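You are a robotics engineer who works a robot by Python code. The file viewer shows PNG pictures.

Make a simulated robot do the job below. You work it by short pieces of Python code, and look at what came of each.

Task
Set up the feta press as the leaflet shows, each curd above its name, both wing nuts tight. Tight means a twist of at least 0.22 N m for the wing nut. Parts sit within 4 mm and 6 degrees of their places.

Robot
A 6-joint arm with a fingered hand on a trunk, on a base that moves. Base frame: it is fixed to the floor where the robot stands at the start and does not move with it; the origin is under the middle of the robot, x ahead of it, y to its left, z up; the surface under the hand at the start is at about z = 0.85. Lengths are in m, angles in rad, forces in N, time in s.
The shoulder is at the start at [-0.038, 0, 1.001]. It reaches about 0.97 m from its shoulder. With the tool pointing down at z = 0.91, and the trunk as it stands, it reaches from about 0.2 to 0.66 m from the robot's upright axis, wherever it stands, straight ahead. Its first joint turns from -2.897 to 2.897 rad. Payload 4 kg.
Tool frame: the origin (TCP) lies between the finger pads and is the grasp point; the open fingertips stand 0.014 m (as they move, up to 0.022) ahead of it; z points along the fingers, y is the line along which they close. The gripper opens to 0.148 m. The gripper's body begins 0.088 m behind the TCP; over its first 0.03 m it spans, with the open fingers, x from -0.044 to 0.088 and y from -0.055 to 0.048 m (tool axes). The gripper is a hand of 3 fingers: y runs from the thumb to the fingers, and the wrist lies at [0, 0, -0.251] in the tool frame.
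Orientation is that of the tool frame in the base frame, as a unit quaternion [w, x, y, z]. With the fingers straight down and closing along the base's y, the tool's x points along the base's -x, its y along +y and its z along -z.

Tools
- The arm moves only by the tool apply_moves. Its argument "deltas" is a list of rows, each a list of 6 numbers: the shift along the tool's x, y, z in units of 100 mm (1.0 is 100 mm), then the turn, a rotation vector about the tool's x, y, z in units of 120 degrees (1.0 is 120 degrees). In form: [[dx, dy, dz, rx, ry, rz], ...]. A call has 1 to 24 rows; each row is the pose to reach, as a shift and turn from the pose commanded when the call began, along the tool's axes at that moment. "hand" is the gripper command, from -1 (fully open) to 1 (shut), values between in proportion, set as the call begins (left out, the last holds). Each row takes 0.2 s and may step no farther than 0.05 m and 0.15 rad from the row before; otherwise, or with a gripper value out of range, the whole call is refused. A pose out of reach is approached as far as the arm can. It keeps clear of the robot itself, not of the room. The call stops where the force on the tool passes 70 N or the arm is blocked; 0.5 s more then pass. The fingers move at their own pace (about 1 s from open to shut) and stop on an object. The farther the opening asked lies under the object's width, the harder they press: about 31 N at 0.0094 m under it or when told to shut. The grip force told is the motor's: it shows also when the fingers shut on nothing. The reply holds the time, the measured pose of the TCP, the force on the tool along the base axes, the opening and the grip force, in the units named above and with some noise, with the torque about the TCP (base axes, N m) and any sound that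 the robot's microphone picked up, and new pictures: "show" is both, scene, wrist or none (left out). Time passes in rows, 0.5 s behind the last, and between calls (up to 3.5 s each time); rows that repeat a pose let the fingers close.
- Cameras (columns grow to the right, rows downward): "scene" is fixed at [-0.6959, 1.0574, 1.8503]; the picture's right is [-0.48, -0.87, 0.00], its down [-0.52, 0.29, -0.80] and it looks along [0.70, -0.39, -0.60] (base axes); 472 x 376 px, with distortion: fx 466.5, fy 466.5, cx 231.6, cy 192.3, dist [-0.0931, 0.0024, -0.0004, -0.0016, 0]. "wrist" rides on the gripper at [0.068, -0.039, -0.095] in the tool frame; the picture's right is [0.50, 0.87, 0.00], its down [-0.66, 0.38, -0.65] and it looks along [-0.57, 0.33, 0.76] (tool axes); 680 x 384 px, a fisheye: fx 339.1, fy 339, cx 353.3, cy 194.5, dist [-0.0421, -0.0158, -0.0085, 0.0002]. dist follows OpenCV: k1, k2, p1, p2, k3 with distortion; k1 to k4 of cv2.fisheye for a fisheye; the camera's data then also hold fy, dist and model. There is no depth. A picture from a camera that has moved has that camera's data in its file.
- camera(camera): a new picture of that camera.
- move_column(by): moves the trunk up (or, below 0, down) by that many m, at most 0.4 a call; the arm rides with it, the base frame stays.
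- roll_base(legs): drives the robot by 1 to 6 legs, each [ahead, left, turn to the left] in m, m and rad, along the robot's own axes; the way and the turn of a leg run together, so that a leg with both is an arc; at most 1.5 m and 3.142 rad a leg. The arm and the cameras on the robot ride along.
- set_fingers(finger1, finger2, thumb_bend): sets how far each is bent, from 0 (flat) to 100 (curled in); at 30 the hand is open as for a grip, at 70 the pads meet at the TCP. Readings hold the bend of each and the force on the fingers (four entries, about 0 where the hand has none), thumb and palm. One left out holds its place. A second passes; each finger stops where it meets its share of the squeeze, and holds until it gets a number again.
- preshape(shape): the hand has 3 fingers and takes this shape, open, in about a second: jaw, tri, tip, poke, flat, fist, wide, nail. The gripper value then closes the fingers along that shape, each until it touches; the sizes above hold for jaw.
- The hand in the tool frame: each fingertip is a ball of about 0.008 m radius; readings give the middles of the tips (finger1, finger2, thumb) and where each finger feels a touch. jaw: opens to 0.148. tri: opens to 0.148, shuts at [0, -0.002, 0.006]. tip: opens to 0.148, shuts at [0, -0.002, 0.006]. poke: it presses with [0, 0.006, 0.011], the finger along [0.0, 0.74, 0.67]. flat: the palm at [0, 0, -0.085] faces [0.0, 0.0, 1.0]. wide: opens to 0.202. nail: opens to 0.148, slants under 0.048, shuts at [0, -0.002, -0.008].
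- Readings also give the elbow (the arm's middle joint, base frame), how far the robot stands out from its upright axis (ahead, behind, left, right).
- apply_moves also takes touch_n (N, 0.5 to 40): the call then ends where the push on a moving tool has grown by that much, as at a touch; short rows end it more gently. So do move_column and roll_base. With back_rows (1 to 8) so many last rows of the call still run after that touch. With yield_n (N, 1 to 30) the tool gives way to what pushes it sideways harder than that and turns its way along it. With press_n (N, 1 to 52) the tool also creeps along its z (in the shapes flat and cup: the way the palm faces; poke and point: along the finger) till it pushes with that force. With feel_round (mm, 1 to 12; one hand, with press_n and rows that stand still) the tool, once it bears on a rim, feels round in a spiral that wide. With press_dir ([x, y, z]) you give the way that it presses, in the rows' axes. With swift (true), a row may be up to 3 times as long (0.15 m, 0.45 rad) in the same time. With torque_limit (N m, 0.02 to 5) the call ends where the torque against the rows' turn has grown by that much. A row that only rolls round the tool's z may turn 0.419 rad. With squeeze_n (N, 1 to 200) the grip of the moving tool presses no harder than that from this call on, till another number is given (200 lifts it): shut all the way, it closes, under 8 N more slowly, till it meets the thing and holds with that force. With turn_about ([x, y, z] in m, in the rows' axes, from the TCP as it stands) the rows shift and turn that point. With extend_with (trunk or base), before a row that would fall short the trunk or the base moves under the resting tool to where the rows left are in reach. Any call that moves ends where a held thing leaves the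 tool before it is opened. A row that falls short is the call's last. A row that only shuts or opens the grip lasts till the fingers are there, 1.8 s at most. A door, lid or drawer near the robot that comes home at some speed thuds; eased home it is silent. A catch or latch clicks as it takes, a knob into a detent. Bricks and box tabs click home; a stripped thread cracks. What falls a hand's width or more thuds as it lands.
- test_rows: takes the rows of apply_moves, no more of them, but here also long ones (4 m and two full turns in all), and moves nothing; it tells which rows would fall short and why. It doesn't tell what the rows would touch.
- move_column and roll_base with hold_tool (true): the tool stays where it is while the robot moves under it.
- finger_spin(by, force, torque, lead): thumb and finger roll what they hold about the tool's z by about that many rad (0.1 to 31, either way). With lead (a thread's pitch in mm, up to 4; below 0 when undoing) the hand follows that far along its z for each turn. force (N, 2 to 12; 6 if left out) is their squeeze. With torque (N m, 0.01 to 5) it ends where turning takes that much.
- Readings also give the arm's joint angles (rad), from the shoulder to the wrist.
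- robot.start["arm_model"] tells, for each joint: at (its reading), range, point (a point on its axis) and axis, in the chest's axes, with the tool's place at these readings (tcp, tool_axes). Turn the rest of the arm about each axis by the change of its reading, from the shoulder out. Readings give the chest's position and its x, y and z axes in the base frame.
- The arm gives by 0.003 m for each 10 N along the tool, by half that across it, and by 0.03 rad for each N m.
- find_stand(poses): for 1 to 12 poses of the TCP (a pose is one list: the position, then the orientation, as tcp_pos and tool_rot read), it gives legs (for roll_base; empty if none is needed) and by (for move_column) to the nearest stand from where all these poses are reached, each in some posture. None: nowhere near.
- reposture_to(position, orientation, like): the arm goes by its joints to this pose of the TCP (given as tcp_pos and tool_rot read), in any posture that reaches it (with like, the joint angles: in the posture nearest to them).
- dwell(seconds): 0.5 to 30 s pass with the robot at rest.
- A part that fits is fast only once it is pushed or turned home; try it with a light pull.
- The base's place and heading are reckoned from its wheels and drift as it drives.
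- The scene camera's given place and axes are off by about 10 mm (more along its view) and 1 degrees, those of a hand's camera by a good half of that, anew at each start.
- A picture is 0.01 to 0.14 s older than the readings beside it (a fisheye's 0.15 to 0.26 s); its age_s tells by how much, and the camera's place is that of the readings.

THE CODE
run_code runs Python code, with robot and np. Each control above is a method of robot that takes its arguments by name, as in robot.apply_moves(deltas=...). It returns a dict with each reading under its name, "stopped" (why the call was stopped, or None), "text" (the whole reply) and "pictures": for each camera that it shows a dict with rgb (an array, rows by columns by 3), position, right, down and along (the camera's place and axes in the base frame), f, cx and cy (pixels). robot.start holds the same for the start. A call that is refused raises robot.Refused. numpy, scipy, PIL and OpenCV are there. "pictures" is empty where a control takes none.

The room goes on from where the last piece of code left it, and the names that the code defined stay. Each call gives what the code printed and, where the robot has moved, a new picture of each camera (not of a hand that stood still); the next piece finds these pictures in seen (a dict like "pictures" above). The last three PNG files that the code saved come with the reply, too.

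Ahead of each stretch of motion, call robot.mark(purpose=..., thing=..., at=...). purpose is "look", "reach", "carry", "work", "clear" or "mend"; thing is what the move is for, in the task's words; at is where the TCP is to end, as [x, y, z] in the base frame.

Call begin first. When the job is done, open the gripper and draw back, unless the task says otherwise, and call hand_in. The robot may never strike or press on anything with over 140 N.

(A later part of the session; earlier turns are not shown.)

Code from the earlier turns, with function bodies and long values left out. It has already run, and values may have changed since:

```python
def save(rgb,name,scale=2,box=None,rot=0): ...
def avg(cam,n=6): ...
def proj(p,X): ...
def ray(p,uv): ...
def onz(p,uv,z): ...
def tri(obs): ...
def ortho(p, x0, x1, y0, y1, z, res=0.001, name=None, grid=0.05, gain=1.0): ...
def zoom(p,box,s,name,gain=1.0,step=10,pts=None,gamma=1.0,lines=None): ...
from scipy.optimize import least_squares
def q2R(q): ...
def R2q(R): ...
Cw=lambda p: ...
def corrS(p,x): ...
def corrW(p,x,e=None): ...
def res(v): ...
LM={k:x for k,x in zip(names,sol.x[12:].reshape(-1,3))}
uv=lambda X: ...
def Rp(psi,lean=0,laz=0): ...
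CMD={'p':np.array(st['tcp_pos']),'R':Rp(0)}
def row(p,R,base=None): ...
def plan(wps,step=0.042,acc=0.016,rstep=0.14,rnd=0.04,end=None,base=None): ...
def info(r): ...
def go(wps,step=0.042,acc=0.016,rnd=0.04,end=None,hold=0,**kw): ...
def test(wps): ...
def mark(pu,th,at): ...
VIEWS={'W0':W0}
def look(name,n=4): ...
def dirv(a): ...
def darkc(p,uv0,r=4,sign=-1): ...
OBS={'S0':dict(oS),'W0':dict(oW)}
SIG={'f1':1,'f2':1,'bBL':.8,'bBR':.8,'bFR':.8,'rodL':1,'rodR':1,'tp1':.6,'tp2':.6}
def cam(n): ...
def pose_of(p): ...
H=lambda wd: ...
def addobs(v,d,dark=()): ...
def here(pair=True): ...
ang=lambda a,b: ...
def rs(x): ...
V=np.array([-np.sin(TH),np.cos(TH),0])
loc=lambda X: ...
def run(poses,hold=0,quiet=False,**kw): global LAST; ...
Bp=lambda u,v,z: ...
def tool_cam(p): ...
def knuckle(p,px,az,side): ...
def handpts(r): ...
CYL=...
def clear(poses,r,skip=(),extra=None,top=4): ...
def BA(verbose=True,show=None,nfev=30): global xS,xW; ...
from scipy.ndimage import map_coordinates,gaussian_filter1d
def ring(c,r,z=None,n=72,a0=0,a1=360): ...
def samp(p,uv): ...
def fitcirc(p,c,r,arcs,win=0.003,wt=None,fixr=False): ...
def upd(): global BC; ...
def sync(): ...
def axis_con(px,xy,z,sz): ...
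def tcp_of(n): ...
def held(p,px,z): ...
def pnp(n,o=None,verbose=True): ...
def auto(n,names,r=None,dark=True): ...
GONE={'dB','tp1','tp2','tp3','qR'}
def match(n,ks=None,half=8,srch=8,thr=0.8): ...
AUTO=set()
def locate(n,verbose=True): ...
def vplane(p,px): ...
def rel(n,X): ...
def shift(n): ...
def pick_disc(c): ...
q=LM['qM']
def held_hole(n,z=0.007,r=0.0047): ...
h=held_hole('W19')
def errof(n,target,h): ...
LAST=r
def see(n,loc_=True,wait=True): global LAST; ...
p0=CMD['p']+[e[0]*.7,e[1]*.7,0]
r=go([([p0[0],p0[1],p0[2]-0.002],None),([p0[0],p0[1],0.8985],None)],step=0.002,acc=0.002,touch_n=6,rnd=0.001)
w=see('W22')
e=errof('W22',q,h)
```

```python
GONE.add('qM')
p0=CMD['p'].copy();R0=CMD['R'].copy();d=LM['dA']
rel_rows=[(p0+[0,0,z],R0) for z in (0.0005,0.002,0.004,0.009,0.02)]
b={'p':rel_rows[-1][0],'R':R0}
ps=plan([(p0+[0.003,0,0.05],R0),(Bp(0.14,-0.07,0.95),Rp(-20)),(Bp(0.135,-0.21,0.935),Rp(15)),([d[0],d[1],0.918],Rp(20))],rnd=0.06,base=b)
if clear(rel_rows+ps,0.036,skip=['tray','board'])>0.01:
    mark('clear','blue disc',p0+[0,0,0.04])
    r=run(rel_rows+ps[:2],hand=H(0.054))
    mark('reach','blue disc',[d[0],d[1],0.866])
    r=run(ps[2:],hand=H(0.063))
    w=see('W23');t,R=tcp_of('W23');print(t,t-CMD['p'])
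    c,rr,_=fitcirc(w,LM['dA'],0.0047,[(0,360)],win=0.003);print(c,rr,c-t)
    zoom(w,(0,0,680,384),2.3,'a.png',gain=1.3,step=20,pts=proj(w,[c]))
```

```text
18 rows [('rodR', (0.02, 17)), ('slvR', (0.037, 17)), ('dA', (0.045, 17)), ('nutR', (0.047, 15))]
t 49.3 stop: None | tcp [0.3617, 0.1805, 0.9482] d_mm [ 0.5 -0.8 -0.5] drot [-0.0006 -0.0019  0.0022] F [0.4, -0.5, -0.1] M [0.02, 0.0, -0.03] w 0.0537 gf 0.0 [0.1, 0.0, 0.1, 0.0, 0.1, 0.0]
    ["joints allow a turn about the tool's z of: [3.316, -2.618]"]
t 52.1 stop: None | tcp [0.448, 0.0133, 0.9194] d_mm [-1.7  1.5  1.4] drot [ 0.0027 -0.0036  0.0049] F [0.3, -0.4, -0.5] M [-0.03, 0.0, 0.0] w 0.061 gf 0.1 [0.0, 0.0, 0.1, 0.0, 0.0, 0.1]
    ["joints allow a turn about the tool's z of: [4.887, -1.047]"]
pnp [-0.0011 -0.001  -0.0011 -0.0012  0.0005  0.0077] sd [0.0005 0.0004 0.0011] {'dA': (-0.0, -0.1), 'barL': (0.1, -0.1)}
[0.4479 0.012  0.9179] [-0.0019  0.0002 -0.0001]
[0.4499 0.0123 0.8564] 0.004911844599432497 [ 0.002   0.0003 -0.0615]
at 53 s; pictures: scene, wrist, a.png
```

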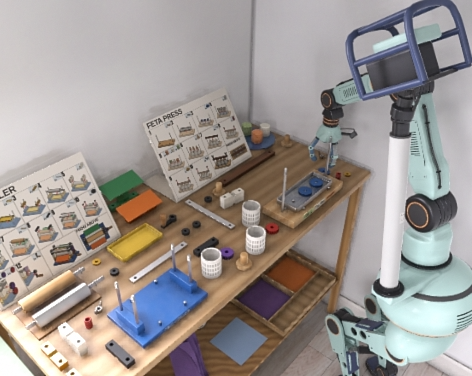

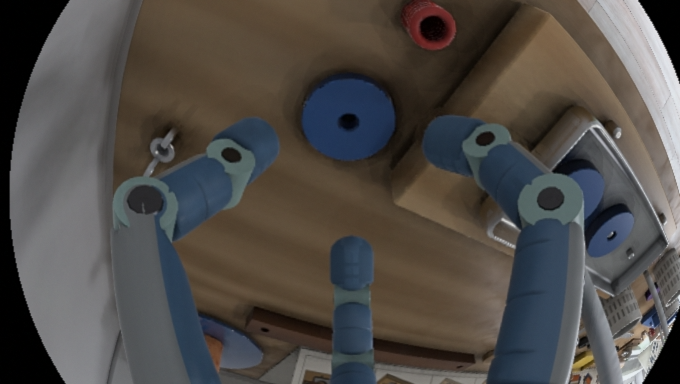

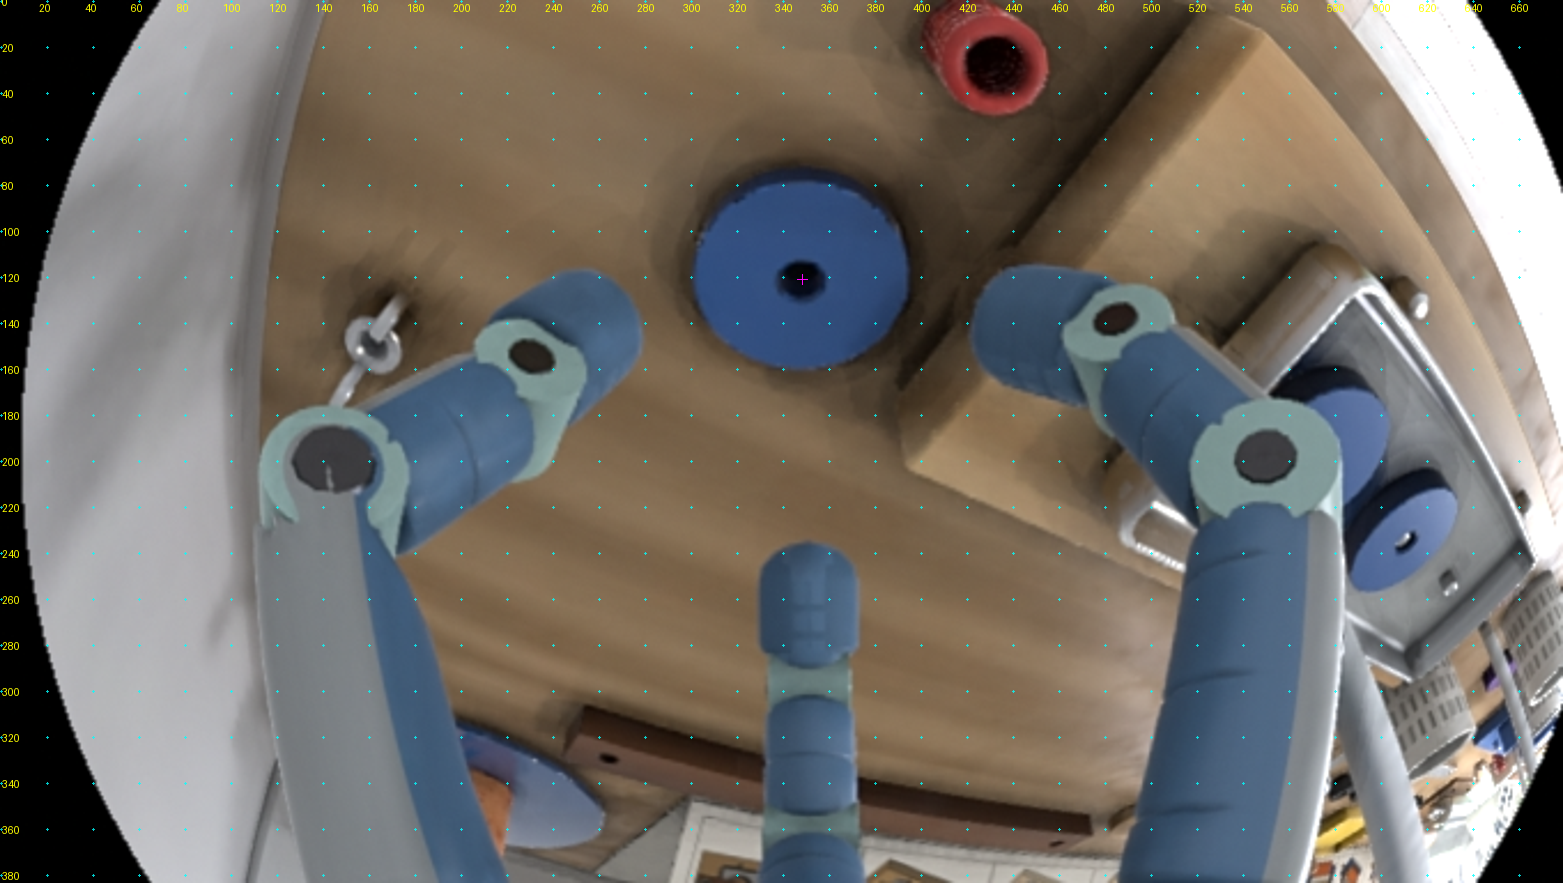

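```python
addobs('W23',{'dA':(348.3,120.8),'slvR':(432.5,27),'nutR':(162,150),'barR':(264.5,329),'barL':(459,366),'bBR':(393,202),'pFR':(616.5,132)},dark={'barR':5,'barL':3.5,'slvR':16})
addobs('W21',dict(VIEWS['W21']['obs']));AUTO.add('W21')
BA(show=['dA','slvR','nutR','qL','f3','pFR']);upd()
w=cam('W23');c,rr,_=fitcirc(w,LM['dA'],0.0047,[(0,360)],win=0.002);print(c,tcp_of('W23')[0])
print('spring',fitcirc(w,LM['slvR'],0.009,[(-30,200)],win=0.002),fitcirc(w,LM['slvR'],0.0055,[(0,360)],win=0.0015))
shift('W23')
r=pick_disc(c)
GONE.add('dA');del CYL['dA']
q=LM['qL'];p0=CMD['p'].copy()
ps=plan([(p0+[0.004,-0.002,0.045],None),(Bp(0.135,-0.205,0.935),None),(Bp(0.13,-0.06,0.94),None),([q[0]+0.012,q[1]-0.008,0.94],None),([q[0],q[1],0.911],None)],rnd=0.05,end=0.008)
clear(ps,0.03,extra=[[0,0,0.004,0.012]],skip=['tray'])
```

```text
cost 62.4 xS [-0.0071  0.0036  0.0029 -0.0131 -0.0063  0.0048] xW [ 0.0048 -0.0028  0.0015 -0.0066  0.0068  0.0036] sd [0.0007 0.0006 0.0014 0.0016 0.0016 0.0022]
slvR [ 0.3872 -0.0087  0.8758] [-0.024  -0.1975] {'S0': (0.1, -0.1), 'W0': (0.2, -0.5), 'W4': (0.4, 0.7), 'W9': (0.3, -0.5), 'W13': (-0.6, 0.7), 'W23': (0.2, -0.3), 'W21': (0.7, 0.3)}
dA [0.4493 0.0121 0.8573] [ 0.0415 -0.1993] {'S0': (0.2, 0.2), 'W0': (-0.1, -0.2), 'W23': (-0.0, 0.1)}
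f3 [0.7031 0.0147 0.8898] [ 0.2807 -0.2841] {'S0': (0.3, -0.0), 'W18': (0.0, 0.0)}
nutR [ 0.5433 -0.0511  0.8592] [ 0.1081 -0.291 ] {'W0': (-0.2, -0.1), 'W1': (0.0, 0.6), 'W10': (-0.1, -0.1), 'W18': (0.1, -0.1), 'W23': (-0.0, -0.1)}
pFR [0.3225 0.093  0.8857] [-0.0497 -0.0797] {'W0': (-0.3, -0.0), 'W4': (-0.1, -0.0), 'W5': (0.7, 0.9), 'W9': (-0.0, -0.4), 'W13': (-0.2, 0.2), 'W14': (-0.3, -0.4), 'W15': (-0.2, -0.6), 'W23': (-0.1, 0.0), 'W21': (0.4, 0.9)}
qL [0.3174 0.2519 0.8879] [0.0002 0.0712] {'W9': (-0.1, -0.1), 'W13': (-0.5, -0.6), 'W14': (-0.1, 0.1), 'W15': (0.5, 1.3), 'W21': (0.1, -0.2)}
[0.4493 0.0122 0.8573] [0.4479 0.0121 0.9185]
spring (array([ 0.3874, -0.008 ,  0.8758]), np.float64(0.009928059261054308), np.float64(7.442060038928555e-05)) (array([ 0.3875, -0.0079,  0.8758]), np.float64(0.005503832845176517), np.float64(0.00017690710058441148))
t 53.8 stop: None | tcp [0.4526, 0.0118, 0.8704] d_mm [ 3.3 -0.4 -0.6] drot [ 0.0046 -0.0032  0.0029] F [0.1, -0.3, 0.1] M [-0.01, 0.02, 0.0] w 0.061 gf 0.1 [0.0, 0.0, 0.0, 0.0, 0.0, 0.0]
    ["joints allow a turn about the tool's z of: [4.887, -1.047]"]
t 54.9 stop: stopped in row 3: the force on the tool changed by as much as was asked; the commanded pose now lies on the row's line, as far along as the tool got | tcp [0.4535, 0.0106, 0.8652] d_mm [ 4.2 -1.6 -0. ] drot [ 0.0046 -0.0032  0.0029] F [0.3, 0.3, 0.2] M [-0.01, -0.01, 0.0] w 0.0612 gf 0.1 [0.4, 0.1, 0.0, 0.0, 0.0, 0.0]
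    ['touch: [[0.0353, 0.0168, 0.0158], -, -]', "joints allow a turn about the tool's z of: [4.887, -1.047]", "stopped in row 3: the force on the tool changed by as much as was asked; the commanded pose now lies on the row's line, as far along as the tool got"]
t 56.9 stop: None | tcp [0.4533, 0.0105, 0.8655] d_mm [ 4.  -1.7 -0.2] drot [ 0.0046 -0.0032  0.0029] F [-0.4, -0.3, 0.4] M [-0.02, 0.0, -0.02] w 0.0435 gf 7.7 [7.8, 7.1, 0.0, 0.0, 7.4, 0.0]
    ['mean force: [0.03, 0.24, -0.39]', 'touch: [[0.0216, 0.0137, 0.0058], [-0.021, 0.0122, 0.006], [0.001, -0.0234, 0.0062]]', "joints allow a turn about the tool's z of: [4.887, -1.047]"]
[[0.0268, 0.0164, 0.0058], [-0.0262, 0.0149, 0.0053], [-0.0002, -0.0291, 0.0069]]
15 rows [('board', (0.011, 0)), ('rodL', (0.015, 14)), ('slvR', (0.019, 0)), ('rodR', (0.021, 0))]
at 57 s; pictures: scene, wrist
```

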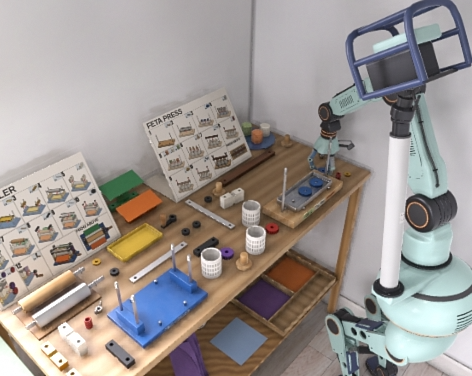

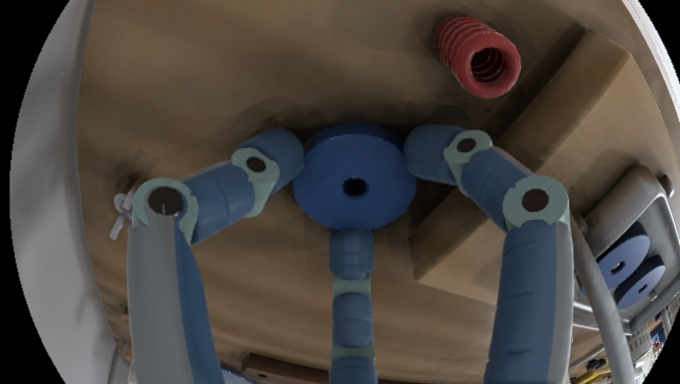

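```python
look('W23b')
mark('carry','blue disc',[q[0],q[1],0.90])
r=run(ps);print(r['fingertips'])
w=see('W24');h=held_hole('W24');e=errof('W24',q,h)
zoom(w,(0,0,680,384),2.3,'a.png',gain=1.3,step=20,pts=proj(w,[LM[k] for k in LM if k not in GONE]))
```

```text
t 60.4 stop: None | tcp [0.319, 0.2513, 0.9116] d_mm [ 1.6 -0.6  0.6] drot [ 0.0027 -0.0036  0.0049] F [1.3, 0.0, 0.3] M [0.04, 0.02, 0.01] w 0.0435 gf 8.2 [7.9, 6.8, 0.0, 0.0, 7.8, 0.0]
    ['touch: [[0.0218, 0.0115, 0.0062], [-0.021, 0.012, 0.0044], [0.0011, -0.0231, 0.0055]]', "joints allow a turn about the tool's z of: [4.189, -1.745]"]
[[0.0268, 0.0164, 0.0058], [-0.025, 0.0152, 0.0049], [-0.0002, -0.0291, 0.0069]]
pnp [-0.0003 -0.0011 -0.0005 -0.0002  0.0004 -0.0003] sd [0.0002 0.0003 0.0005] {'barL': (0.2, 0.0), 'barR': (-0.3, -0.0), 'bFL': (-0.1, -0.2), 'pFL': (-0.1, 0.0), 'cG': (0.5, -0.5)}
held [0.0005 0.0012 0.007 ] 0.00019480769837308676 [0.0006 0.0018 0.007 ] 0.004930206610805958 0.00019079960597157821
W24 tcp [0.3196 0.2503 0.912 ] off cmd [ 0.0022 -0.0016  0.001 ] err mm [ -1.    0.1 -17. ]
at 61 s; pictures: scene, wrist, a.png
```

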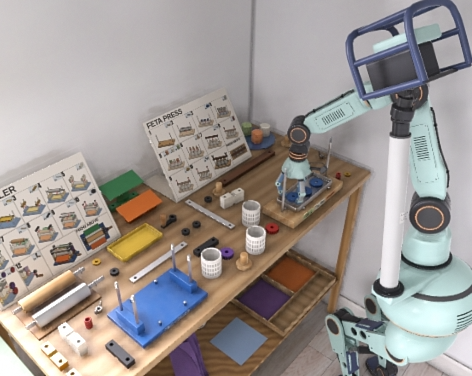

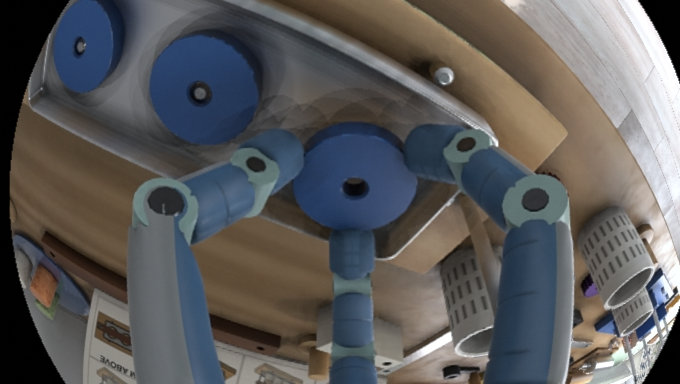

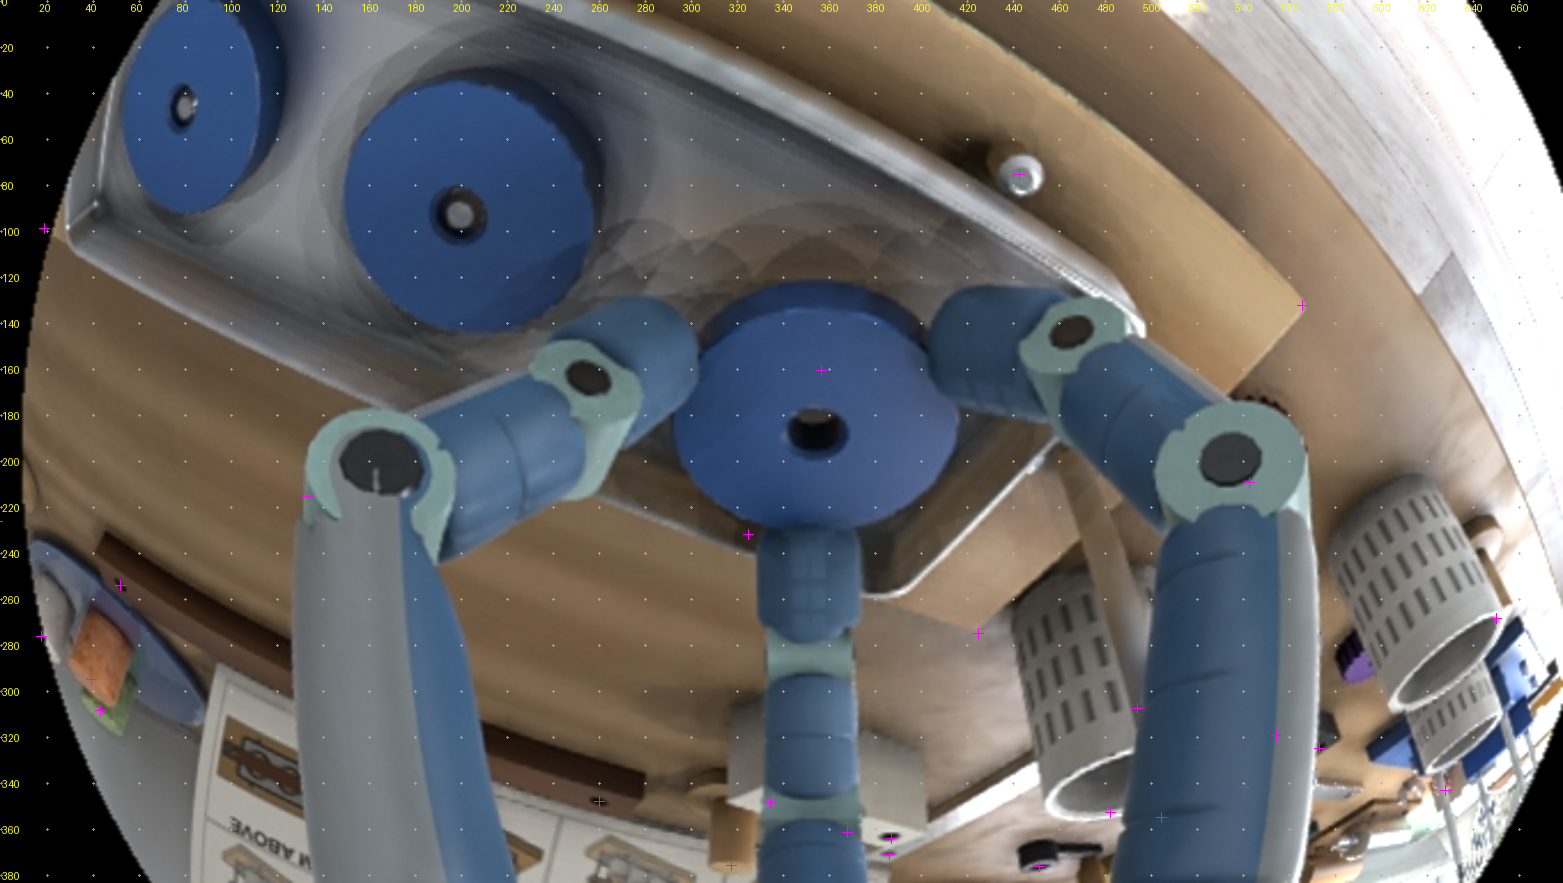

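```python
MR=onz(w,[(199.3,92.6),(80.5,46)],0.8885);print(loc(MR),loc(2*MR[0]-MR[1]),loc(q))
tgt=(q+(MR[0]+0.0718*V))/2
e=errof('W24',tgt,h);shift('W24')
p0=CMD['p']+[e[0],e[1],0]
r=go([([p0[0],p0[1],p0[2]-0.003],None),([p0[0],p0[1],0.8985],None)],step=0.003,acc=0.003,touch_n=6,rnd=0.001)
w=see('W25');e=errof('W25',tgt,h)
zoom(w,(170,60,540,320),4,'a.png',gain=1.3,step=10,pts=proj(w,[q]))
```

```text
[[ 0.0014 -0.0009  0.8885]
 [ 0.0013 -0.0726  0.8885]] [0.0014 0.0708 0.8885] [0.0009 0.0709 0.8879]
W24 tcp [0.3196 0.2503 0.912 ] off cmd [ 0.0022 -0.0016  0.001 ] err mm [ -0.8   0.2 -16.8]
t 62.2 stop: None | tcp [0.3183, 0.2518, 0.9003] d_mm [-0.5  1.3  1.8] drot [ 0.005  -0.0052  0.0049] F [-0.7, -0.8, 3.5] M [0.07, -0.02, 0.04] w 0.0432 gf 7.9 [10.1, 10.7, 0.1, 0.0, 8.5, 0.0]
    ['touch: [[0.0269, 0.0147, 0.005], [-0.026, 0.014, 0.0038], [0.0011, -0.024, 0.0063]]', "joints allow a turn about the tool's z of: [4.189, -1.745]"]
pnp [ 0.0007 -0.0005  0.0004 -0.0007 -0.0013 -0.0012] sd [0.0002 0.0004 0.0005] {'barL': (-0.0, 0.0), 'barR': (-0.2, 0.0), 'bFL': (0.1, -0.5), 'pFL': (-0.1, 0.2)}
W25 tcp [0.3182 0.2495 0.9003] off cmd [-0.0006 -0.0009  0.0018] err mm [ 0.6  0.9 -5.1]
at 63 s; pictures: scene, wrist, a.png
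```

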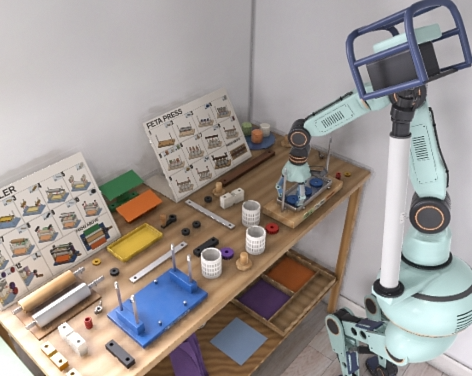

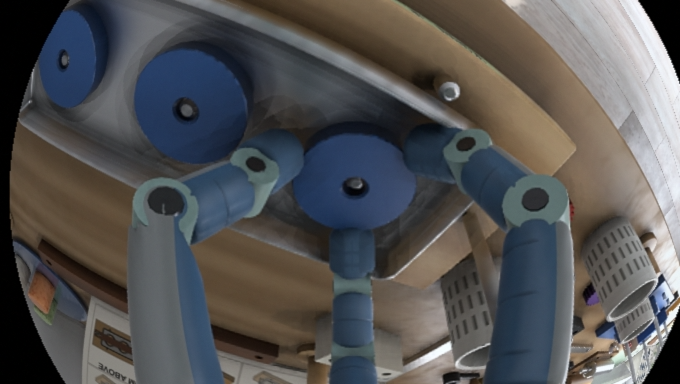

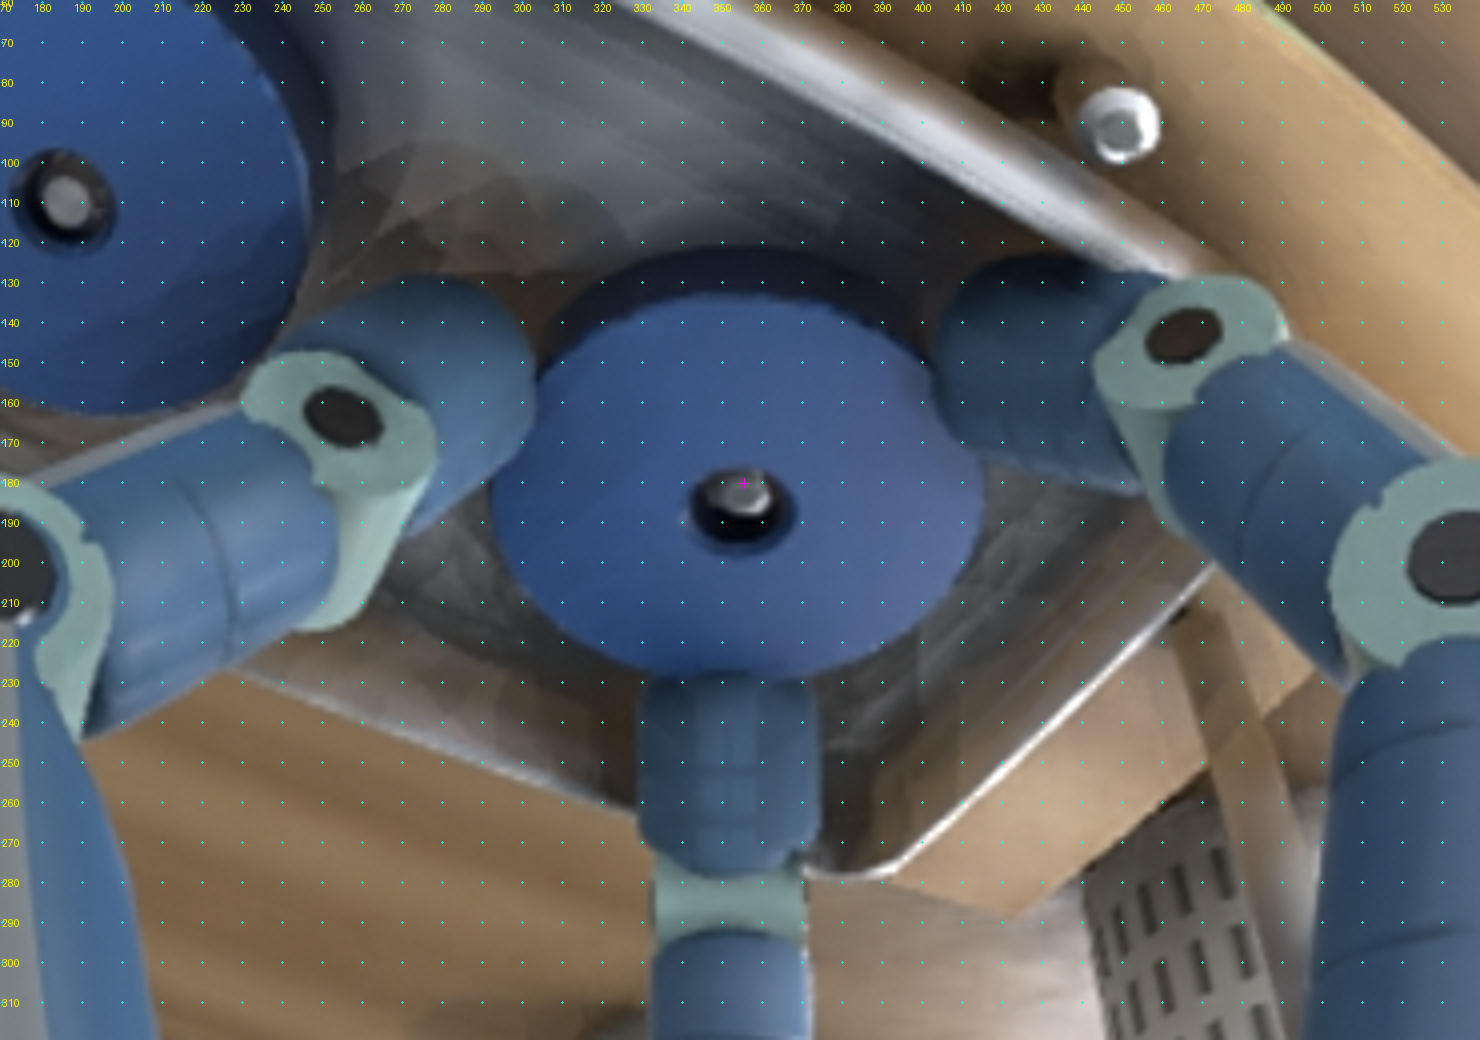

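```python
OBS['W0'].update({'m1':(364.3,123.7),'m2':(459.5,68.5)});OBS['S0'].update({'m1':(250.7,204.5),'m2':(255,230.5)});SIG.update({'m1':.6,'m2':.6})
S=cam('S0');W=cam('W0')
M={}
for k in ('m1','m2'): M[k],rs_=tri([(S,OBS['S0'][k]),(W,OBS['W0'][k])]);print(k,M[k],loc(M[k]),rs_)
zt=(M['m1'][2]+M['m2'][2])/2
M['m3']=onz(S,(210.2,253.8),zt)[0];print(M['m3'],loc(M['m3']))
for k in ('m1','m2'): del OBS['W0'][k],OBS['S0'][k]
print(fitcirc(W,M['m1'],0.029,[(-60,100)],win=0.002),fitcirc(W,M['m2'],0.029,[(0,160)],win=0.002))
zoom(W,(325,20,500,160),8,'a.png',lines=[proj(W,ring(M[k],rr,z)) for k in ('m1','m2') for rr,z in ((0.029,None),(0.026,None),(0.029,0.85))])
for k in M: CYL[k]=(*loc(M[k])[:2],0.03,zt)
```

```text
m1 [0.3266 0.4158 0.9193] [0.0659 0.2217 0.9193] [array([0.2, 0.2]), array([-0.2,  0.8])]
m2 [0.2101 0.4698 0.9181] [-0.0249  0.3125  0.9181] [array([0.1, 0.1]), array([-0.1,  0.2])]
[0.1828 0.6371 0.9187] [0.007  0.4789 0.9187]
(array([0.3265, 0.4162, 0.9193]), np.float64(0.02928068364559636), np.float64(0.0003080529895369954)) (array([0.2085, 0.4707, 0.9181]), np.float64(0.029282406978154804), np.float64(0.0002728290139856829))
at 63 s; pictures: a.png
```

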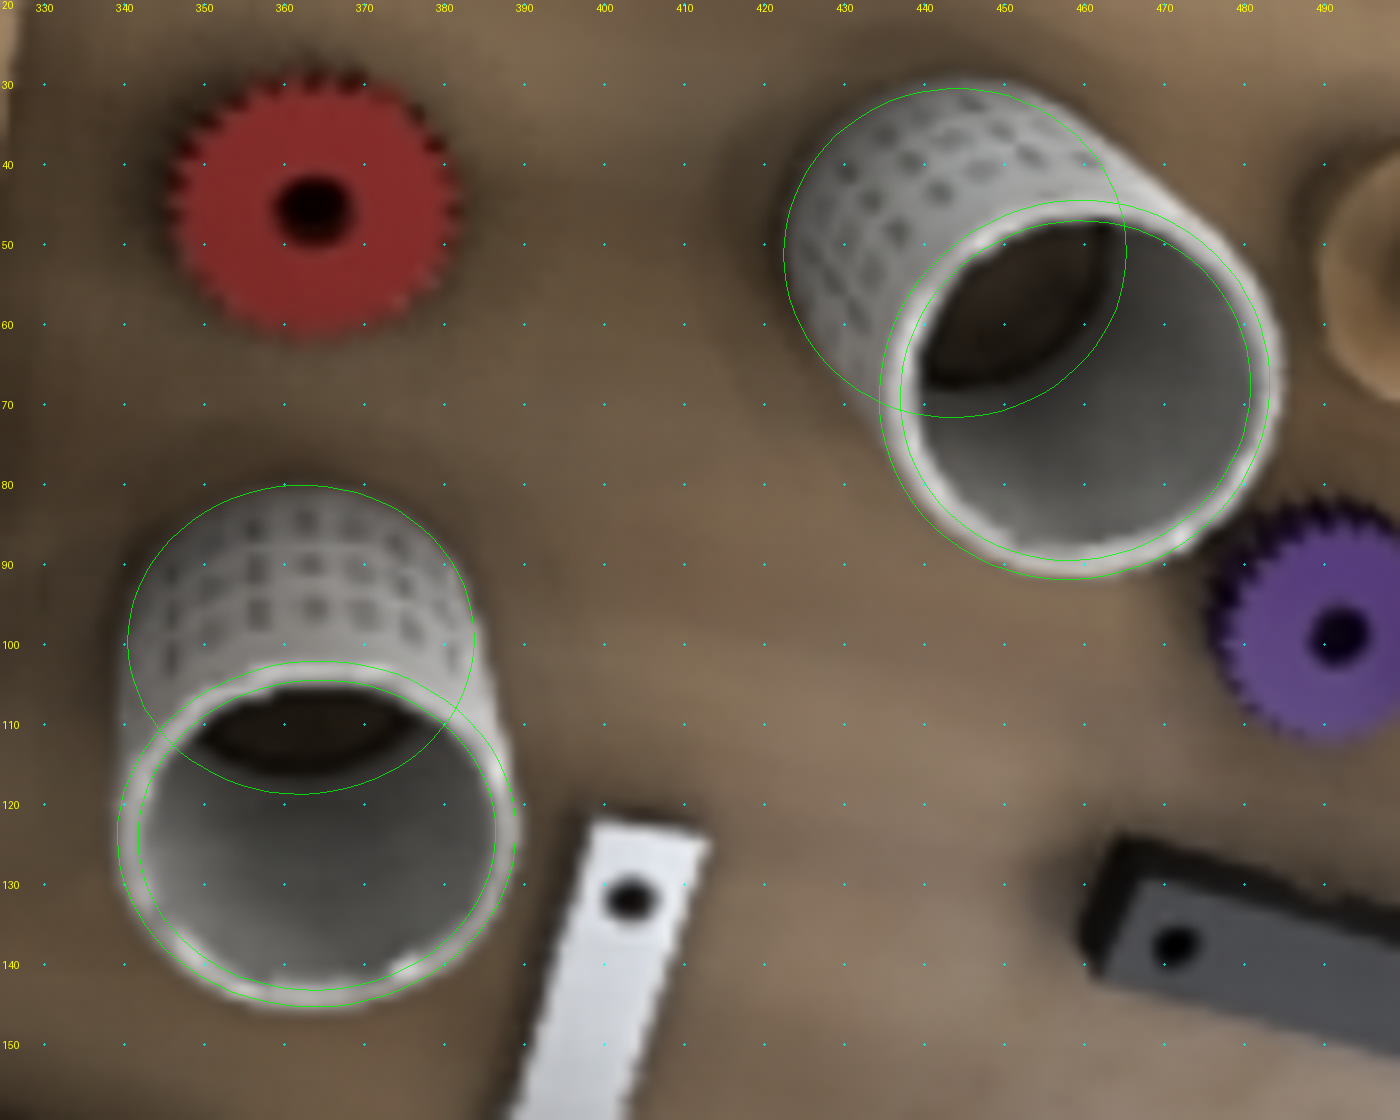

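```python
GONE.add('qL')
p0=CMD['p'].copy();R0=CMD['R'].copy();d=M['m1']
rel_rows=[(p0+[0,0,z],R0) for z in (0.0005,0.002,0.004,0.009,0.02)]
b={'p':rel_rows[-1][0],'R':R0}
ps=plan([(p0+[0.003,0,0.05],R0),(Bp(0.135,0.075,0.955),Rp(15)),(Bp(0.135,0.215,0.96),Rp(0)),([d[0],d[1],0.955],Rp(-10))],rnd=0.06,base=b)
if clear(rel_rows+ps,0.042,skip=['tray','board'])>0.008:
    mark('clear','blue disc',p0+[0,0,0.04])
    r=run(rel_rows+ps[:2],hand=H(0.054))
    mark('reach','mould',[d[0],d[1],0.905])
    r=run(ps[2:],hand=H(0.076))
    w=see('W26');t,R=tcp_of('W26');print(t,t-CMD['p'])
    c,rr,_=fitcirc(w,d,0.0295,[(-80,120)],win=0.003);print(c,rr,c-t)
    zoom(w,(0,0,680,384),2.3,'a.png',gain=1.1,step=20,lines=[proj(w,ring(c,rr)),proj(w,ring(c,rr,0.85))])
```

```text
16 rows [('rodL', (0.016, 0)), ('m1', (0.023, 14)), ('wb', (0.051, 10)), ('m2', (0.057, 15))]
t 65.8 stop: None | tcp [0.3359, 0.2574, 0.9507] d_mm [-0.1  0.9  1.4] drot [-0.0016 -0.0023 -0.0012] F [0.4, -0.9, 0.2] M [-0.01, -0.02, 0.02] w 0.0534 gf 0.0 [0.0, 0.0, 0.0, 0.0, 0.1, 0.1]
    ["joints allow a turn about the tool's z of: [4.189, -1.745]"]
t 68.3 stop: None | tcp [0.3279, 0.4156, 0.9546] d_mm [ 1.3 -0.2 -0.4] drot [ 0.002  -0.0002  0.0003] F [-0.3, -0.2, -0.3] M [0.06, -0.01, 0.02] w 0.075 gf 0.0 [0.0, 0.0, 0.0, 0.0, 0.0, 0.1]
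    ["joints allow a turn about the tool's z of: [3.316, -2.443]"]
pnp [ 0.0008 -0.0012 -0.0015 -0.0001  0.0001 -0.0008] sd [0.0003 0.0004 0.0004] {'barL': (0.4, 0.6), 'wbR': (-0.9, -0.1), 'gP': (0.1, 0.1), 'bk1': (-0.4, 0.5), 'bk2': (-0.1, -0.1), 's1b': (0.0, 0.1), 'n1': (-0.0, -0.2), 'crank': (0.8, -0.3), 'barR': (-0.0, -0.4)}
[0.3265 0.4155 0.9548] [-0.0001 -0.0003 -0.0002]
[0.326  0.4161 0.9193] 0.028877981247192833 [-0.0005  0.0006 -0.0355]
at 69 s; pictures: scene, wrist, a.png
```

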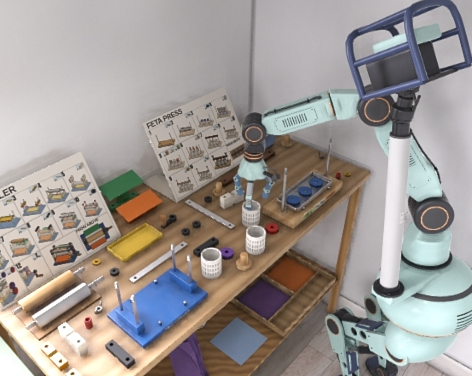

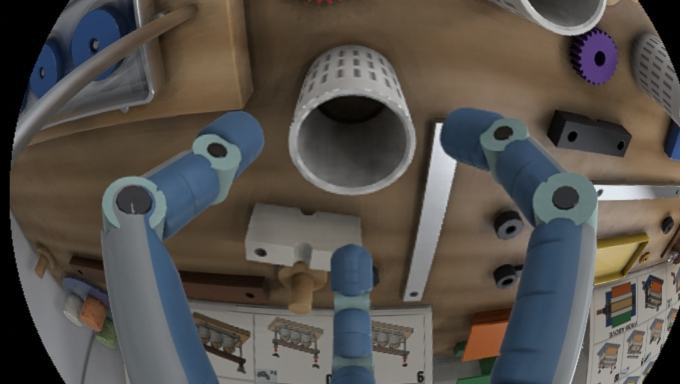

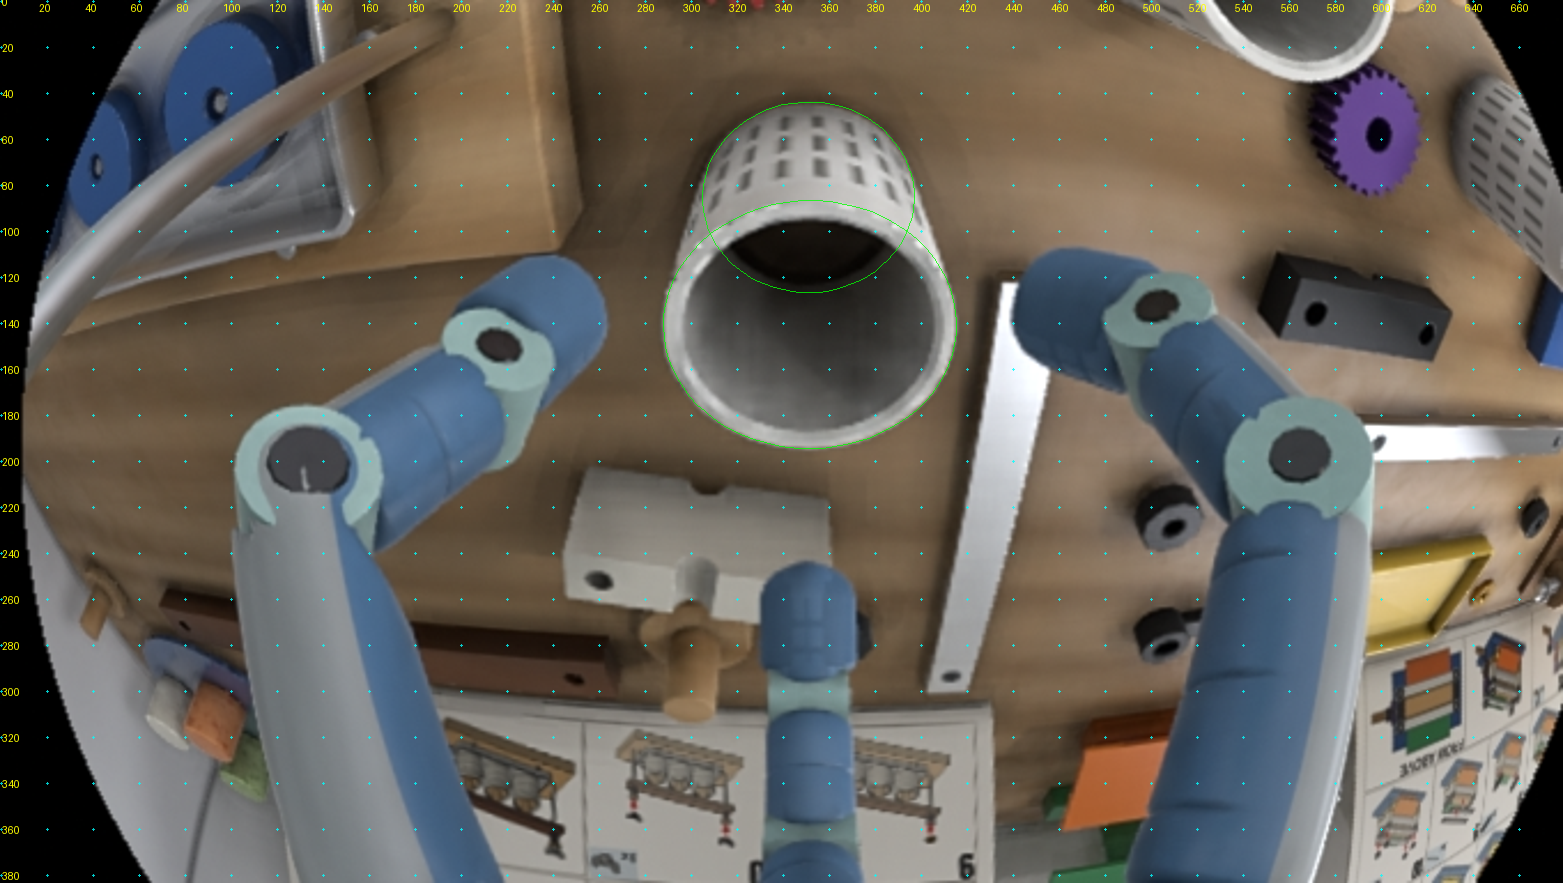

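```python
addobs('W26',dict(VIEWS['W26']['obs']));AUTO.add('W26')
print(fitcirc(w,c,0.0255,[(0,360)],win=0.002))
shift('W26')
hc0=np.array([-0.0002,0.001,0])
def pick_mould(c):
    g=c-CMD['R']@hc0
    go([([g[0],g[1],0.905],None)],step=0.02,acc=0.01,end=0.008)
    r=run([(CMD['p'],CMD['R'])],hold=4,hand=1,squeeze_n=8);print(r['fingertips']);return r
r=pick_mould(c)
del CYL['m1']
DISC={'R':Bp(0.0012,-0.0729,0.888),'M':Bp(0.0013,-0.001,0.888),'L':Bp(0.0012,0.071,0.888)}
q=DISC['R'];p0=CMD['p'].copy()
mould_pts=[[0,0,z,0.03] for z in (-0.0,0.012,0.027)]
ps=plan([(p0+[0.003,0,0.062],None),(Bp(0.135,0.19,0.97),None),(Bp(0.135,0.07,0.97),None),([q[0],q[1],0.968],None),([q[0],q[1],0.951],None)],rnd=0.04,end=0.008)
if clear(ps,0.035,extra=mould_pts,skip=['tray','board'])>0.008 and r['finger_force']>5:
    mark('carry','mould',[q[0],q[1],0.935])
    r=run(ps);print(r['fingertips'])
    w=see('W27');t,R=tcp_of('W27');print(t,t-CMD['p'])
    zoom(w,(0,0,680,384),2.3,'a.png',gain=1.1,step=20,lines=[proj(w,ring(q,0.0245))])
```

```text
(array([0.3255, 0.4158, 0.9193]), np.float64(0.024689067526979937), np.float64(0.00011972755024762007))
t 69.9 stop: None | tcp [0.3269, 0.416, 0.9044] d_mm [ 1.3  0.8 -0.6] drot [0.     0.     0.0003] F [0.9, -0.4, 0.2] M [0.0, 0.01, 0.02] w 0.075 gf 0.0 [0.0, 0.0, 0.0, 0.0, 0.0, 0.1]
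    ["joints allow a turn about the tool's z of: [3.316, -2.443]"]
t 71.7 stop: None | tcp [0.3267, 0.4162, 0.9043] d_mm [ 1.1  1.  -0.7] drot [ 0.002  -0.0002  0.0003] F [0.0, 0.4, 0.3] M [0.0, 0.01, -0.04] w 0.0532 gf 8.0 [6.5, 7.5, 0.0, 0.0, 7.5, 0.0]
    ['mean force: [-0.1, 0.09, 0.08]', 'touch: [[0.0265, 0.0148, 0.0064], [-0.0259, 0.0148, 0.0056], [-0.0012, -0.0277, 0.0059]]', "joints allow a turn about the tool's z of: [3.316, -2.443]"]
[[0.031, 0.0187, 0.0064], [-0.0308, 0.0176, 0.0065], [0.0004, -0.0344, 0.0052]]
15 rows [('rodR', (0.012, 14)), ('wb', (0.024, 4)), ('gR', (0.03, 0)), ('rodL', (0.032, 5))]
t 75.2 stop: None | tcp [0.3678, 0.1164, 0.9489] d_mm [ 0.6 -0.6 -2.1] drot [ 0.002  -0.0002  0.0003] F [-0.3, -0.1, -1.3] M [0.0, -0.01, -0.01] w 0.0529 gf 8.4 [6.2, 8.2, 0.0, 0.0, 8.2, 0.1]
    ['touch: [[0.0247, 0.0152, 0.0059], [-0.0262, 0.0142, 0.0055], [-0.0009, -0.0276, 0.0065]]', "joints allow a turn about the tool's z of: [4.014, -1.92]"]
[[0.0309, 0.0182, 0.0061], [-0.0312, 0.0175, 0.0061], [0.0004, -0.0344, 0.0052]]
pnp [-0.0003 -0.0006  0.     -0.0001 -0.0002  0.0016] sd [0.0002 0.0003 0.0003] {'washR': (0.1, -0.2), 'slvR': (-1.4, 0.3), 'bFR': (0.9, 0.7), 'gR': (-0.0, -0.2), 's1a': (-0.1, 0.3), 's1b': (-0.2, -0.0), 'barR': (0.2, 0.1), 'bFL': (0.2, -1.2), 'pFR': (-0.3, -0.2), 'pFL': (0.3, 0.2)}
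[0.3671 0.1169 0.9497] [-0.0001 -0.     -0.0013]
at 76 s; pictures: scene, wrist, a.png
```

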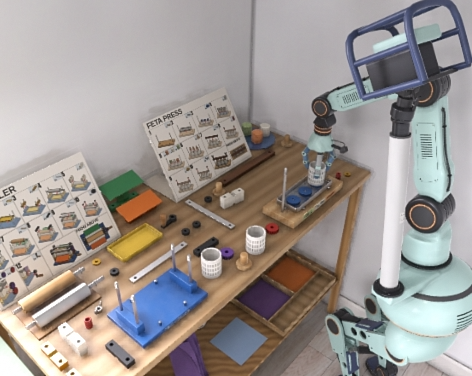

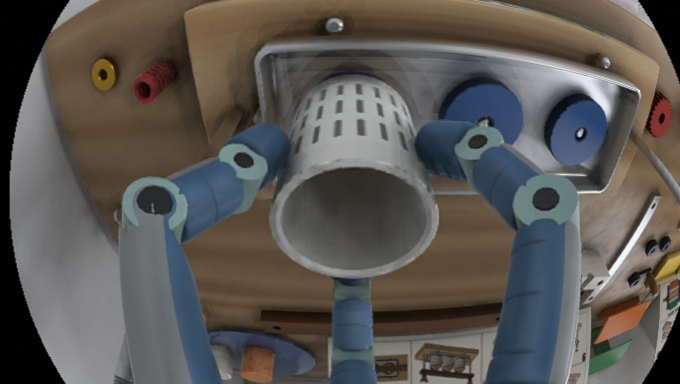

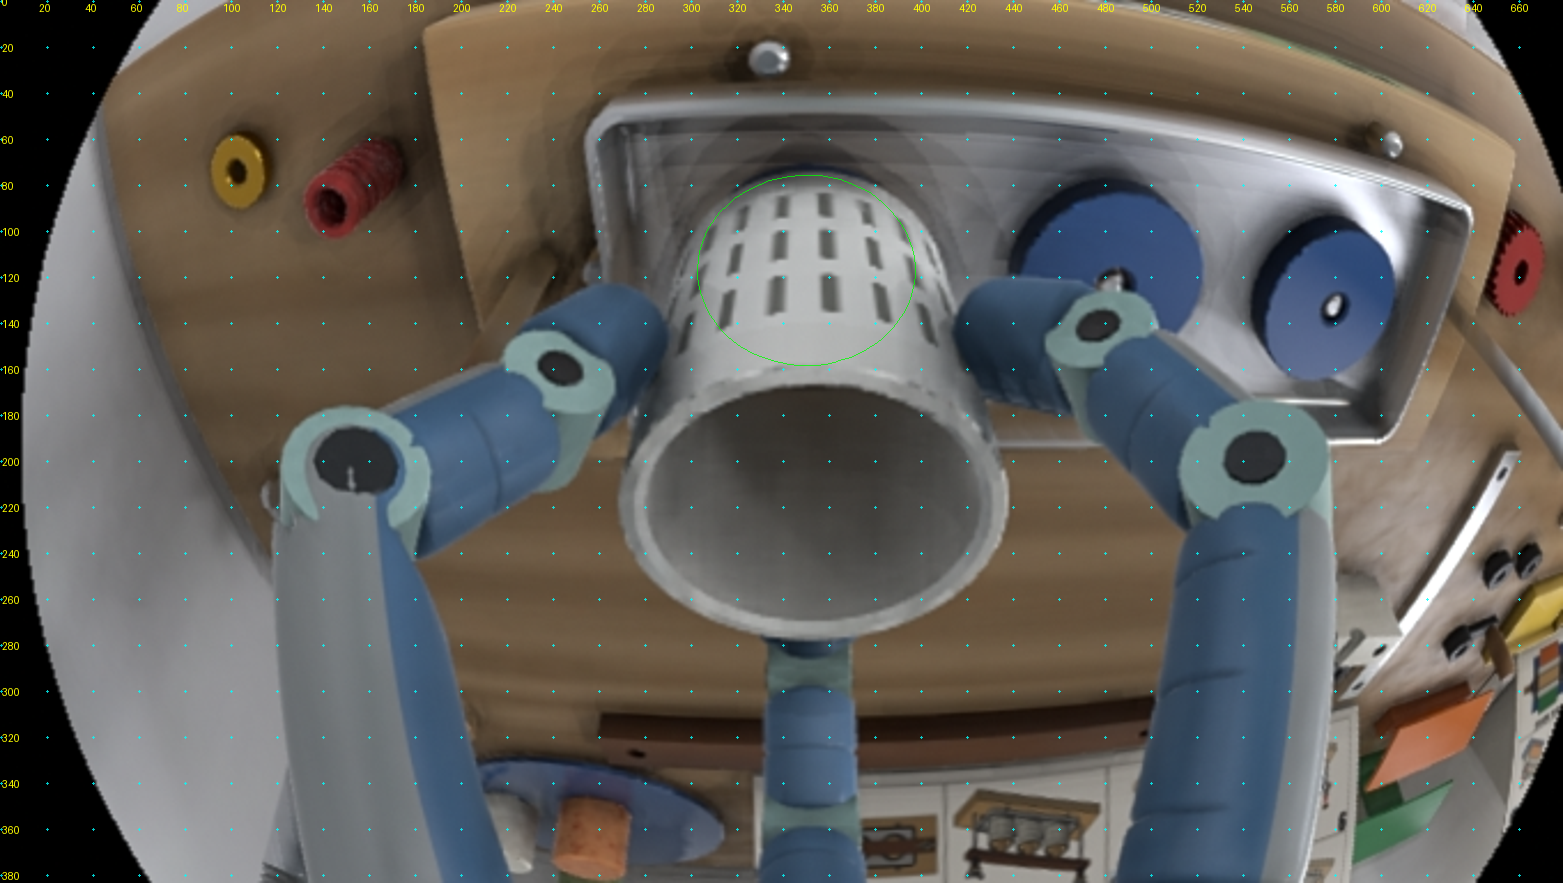

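```python
def edgepts(p,Xs,Ns,win,wt=None):
    """strongest edge along Ns through each 3D point; returns pixels"""
    out=[]
    for X,N in zip(Xs,Ns):
        P_=proj(p,X+np.outer(np.linspace(-win,win,61),N));s=samp(p,P_)
        g=gaussian_filter1d(s,2,axis=0,order=1);g=np.linalg.norm(g,axis=1) if wt is None else g@np.array(wt)
        out.append(P_[np.argmax(g[3:-3])+3])
    return np.array(out)
def angs(arcs,st=5): return np.concatenate([np.arange(a,b,st) for a,b in arcs])
def ringN(A): return np.array([dirv(a) for a in A])
def plane_r(p,px,c,n):
    r_=ray(p,px);t=((c-p['position'])@n)/(r_@n);return np.linalg.norm(p['position']+r_*t[:,None]-c,axis=1)
def fit_mould(p,top,az,Ro=0.0293,Ri=0.025,Hh=0.0685,free=False,hide=None):
    """p in a level frame; az = azimuth from the mould to the camera"""
    x=np.r_[top,0,0,Ro,Ri]
    for win in (0.003,0.0015):
        n=np.array([x[3],x[4],1]);n/=np.linalg.norm(n);c=x[:3];b=c-Hh*n
        N=ringN(angs(hide or [(az+85,az+160),(az+200,az+275)]));e1=edgepts(p,c+x[5]*N,N,win,[-1,-1,-1])
        N=ringN(angs([(az-110,az+110)]));e2=edgepts(p,c+x[6]*N,N,win,[1,1,1])
        N=ringN(angs([(az-55,az+55)],3));e3=edgepts(p,b+x[5]*N,N,win,[-1,-1,-1])
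        def f(x):
            n=np.array([x[3],x[4],1]);n/=np.linalg.norm(n);c=x[:3]
            return np.r_[np.r_[plane_r(p,e1,c,n)-x[5],plane_r(p,e2,c,n)-x[6],plane_r(p,e3,c-Hh*n,n)-x[5]]/0.0002,(x[2]-top[2])/(1e-5 if free else 0.001),(x[5:]-[Ro,Ri])/(1 if free else 0.00005)]
        s=least_squares(f,x,loss='soft_l1',x_scale=0.001);x=s.x
    n=np.array([x[3],x[4],1]);n/=np.linalg.norm(n)
    print('top',x[:3],'foot',x[:3]-Hh*n,'tilt',np.degrees(x[3:5]).round(2),'R',x[5:],'res',np.median(np.abs(s.fun)).round(2))
    return x[:3],x[:3]-Hh*n,np.vstack([e1,e2,e3]),x[5:]
for zt_ in (0.917,0.9185,0.92):
    a=fit_mould(cam('W26'),np.array([0.3257,0.416,zt_]),200,free=True,Hh=zt_-0.85)
a=fit_mould(cam('W26'),np.array([0.3257,0.416,0.9187]),200,free=True,Hh=0.0687);RO,RI=a[3]
t,R=tcp_of('W27')
top,foot,E,_=fit_mould(w,t+[0,0,0.0145],200,RO,RI,0.0687)
cs=[fitcirc(w,DISC[k],0.0247,arcs,win=0.002,wt=[1,0.5,-1.5]) for k,arcs in (('L',[(-80,100)]),('M',[(60,150),(-80,-60)]))]
print([(loc(c_),r_,e_) for c_,r_,e_ in cs])
cb=fitcirc(w,[*DISC['R'][:2],0.880],0.0247,[(165,235)],win=0.002,wt=[1,0.5,-1.5],fixr=True);print('disc R foot',loc(cb[0]),'mould foot',loc(foot))
cb=fitcirc(w,[*DISC['M'][:2],0.880],0.0247,[(185,260)],win=0.002,wt=[1,0.5,-1.5],fixr=True);print('disc M foot',loc(cb[0]))
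zoom(w,(255,50,455,290),5,'a.png',gain=1.2,step=10,pts=E,lines=[proj(w,ring(q,0.0247,0.88))])
```

```text
top [0.3271 0.4165 0.917 ] foot [0.3272 0.4163 0.85  ] tilt [-0.01  0.16] R [0.0295 0.0254] res 0.57
top [0.3263 0.4162 0.9185] foot [0.3267 0.4162 0.85  ] tilt [-0.4  -0.02] R [0.0291 0.025 ] res 0.5
top [0.3254 0.4158 0.92  ] foot [0.3263 0.416  0.85  ] tilt [-0.78 -0.13] R [0.0287 0.0247] res 0.45
top [0.3261 0.4161 0.9187] foot [0.3267 0.4161 0.85  ] tilt [-0.47 -0.02] R [0.0291 0.025 ] res 0.47
top [0.3671 0.118  0.9637] foot [0.3681 0.1185 0.895 ] tilt [-0.83 -0.36] R [0.0291 0.0249] res 0.53
[(array([0.0026, 0.0729, 0.888 ]), np.float64(0.02489470917131469), np.float64(0.00014552533724193975)), (array([0.0016, 0.0008, 0.888 ]), np.float64(0.024511441943413193), np.float64(0.0001237253193918375))]
disc R foot [ 0.0015 -0.0721  0.88  ] mould foot [ 0.0026 -0.0718  0.895 ]
disc M foot [0.0017 0.0005 0.88  ]
at 76 s; pictures: a.png
```

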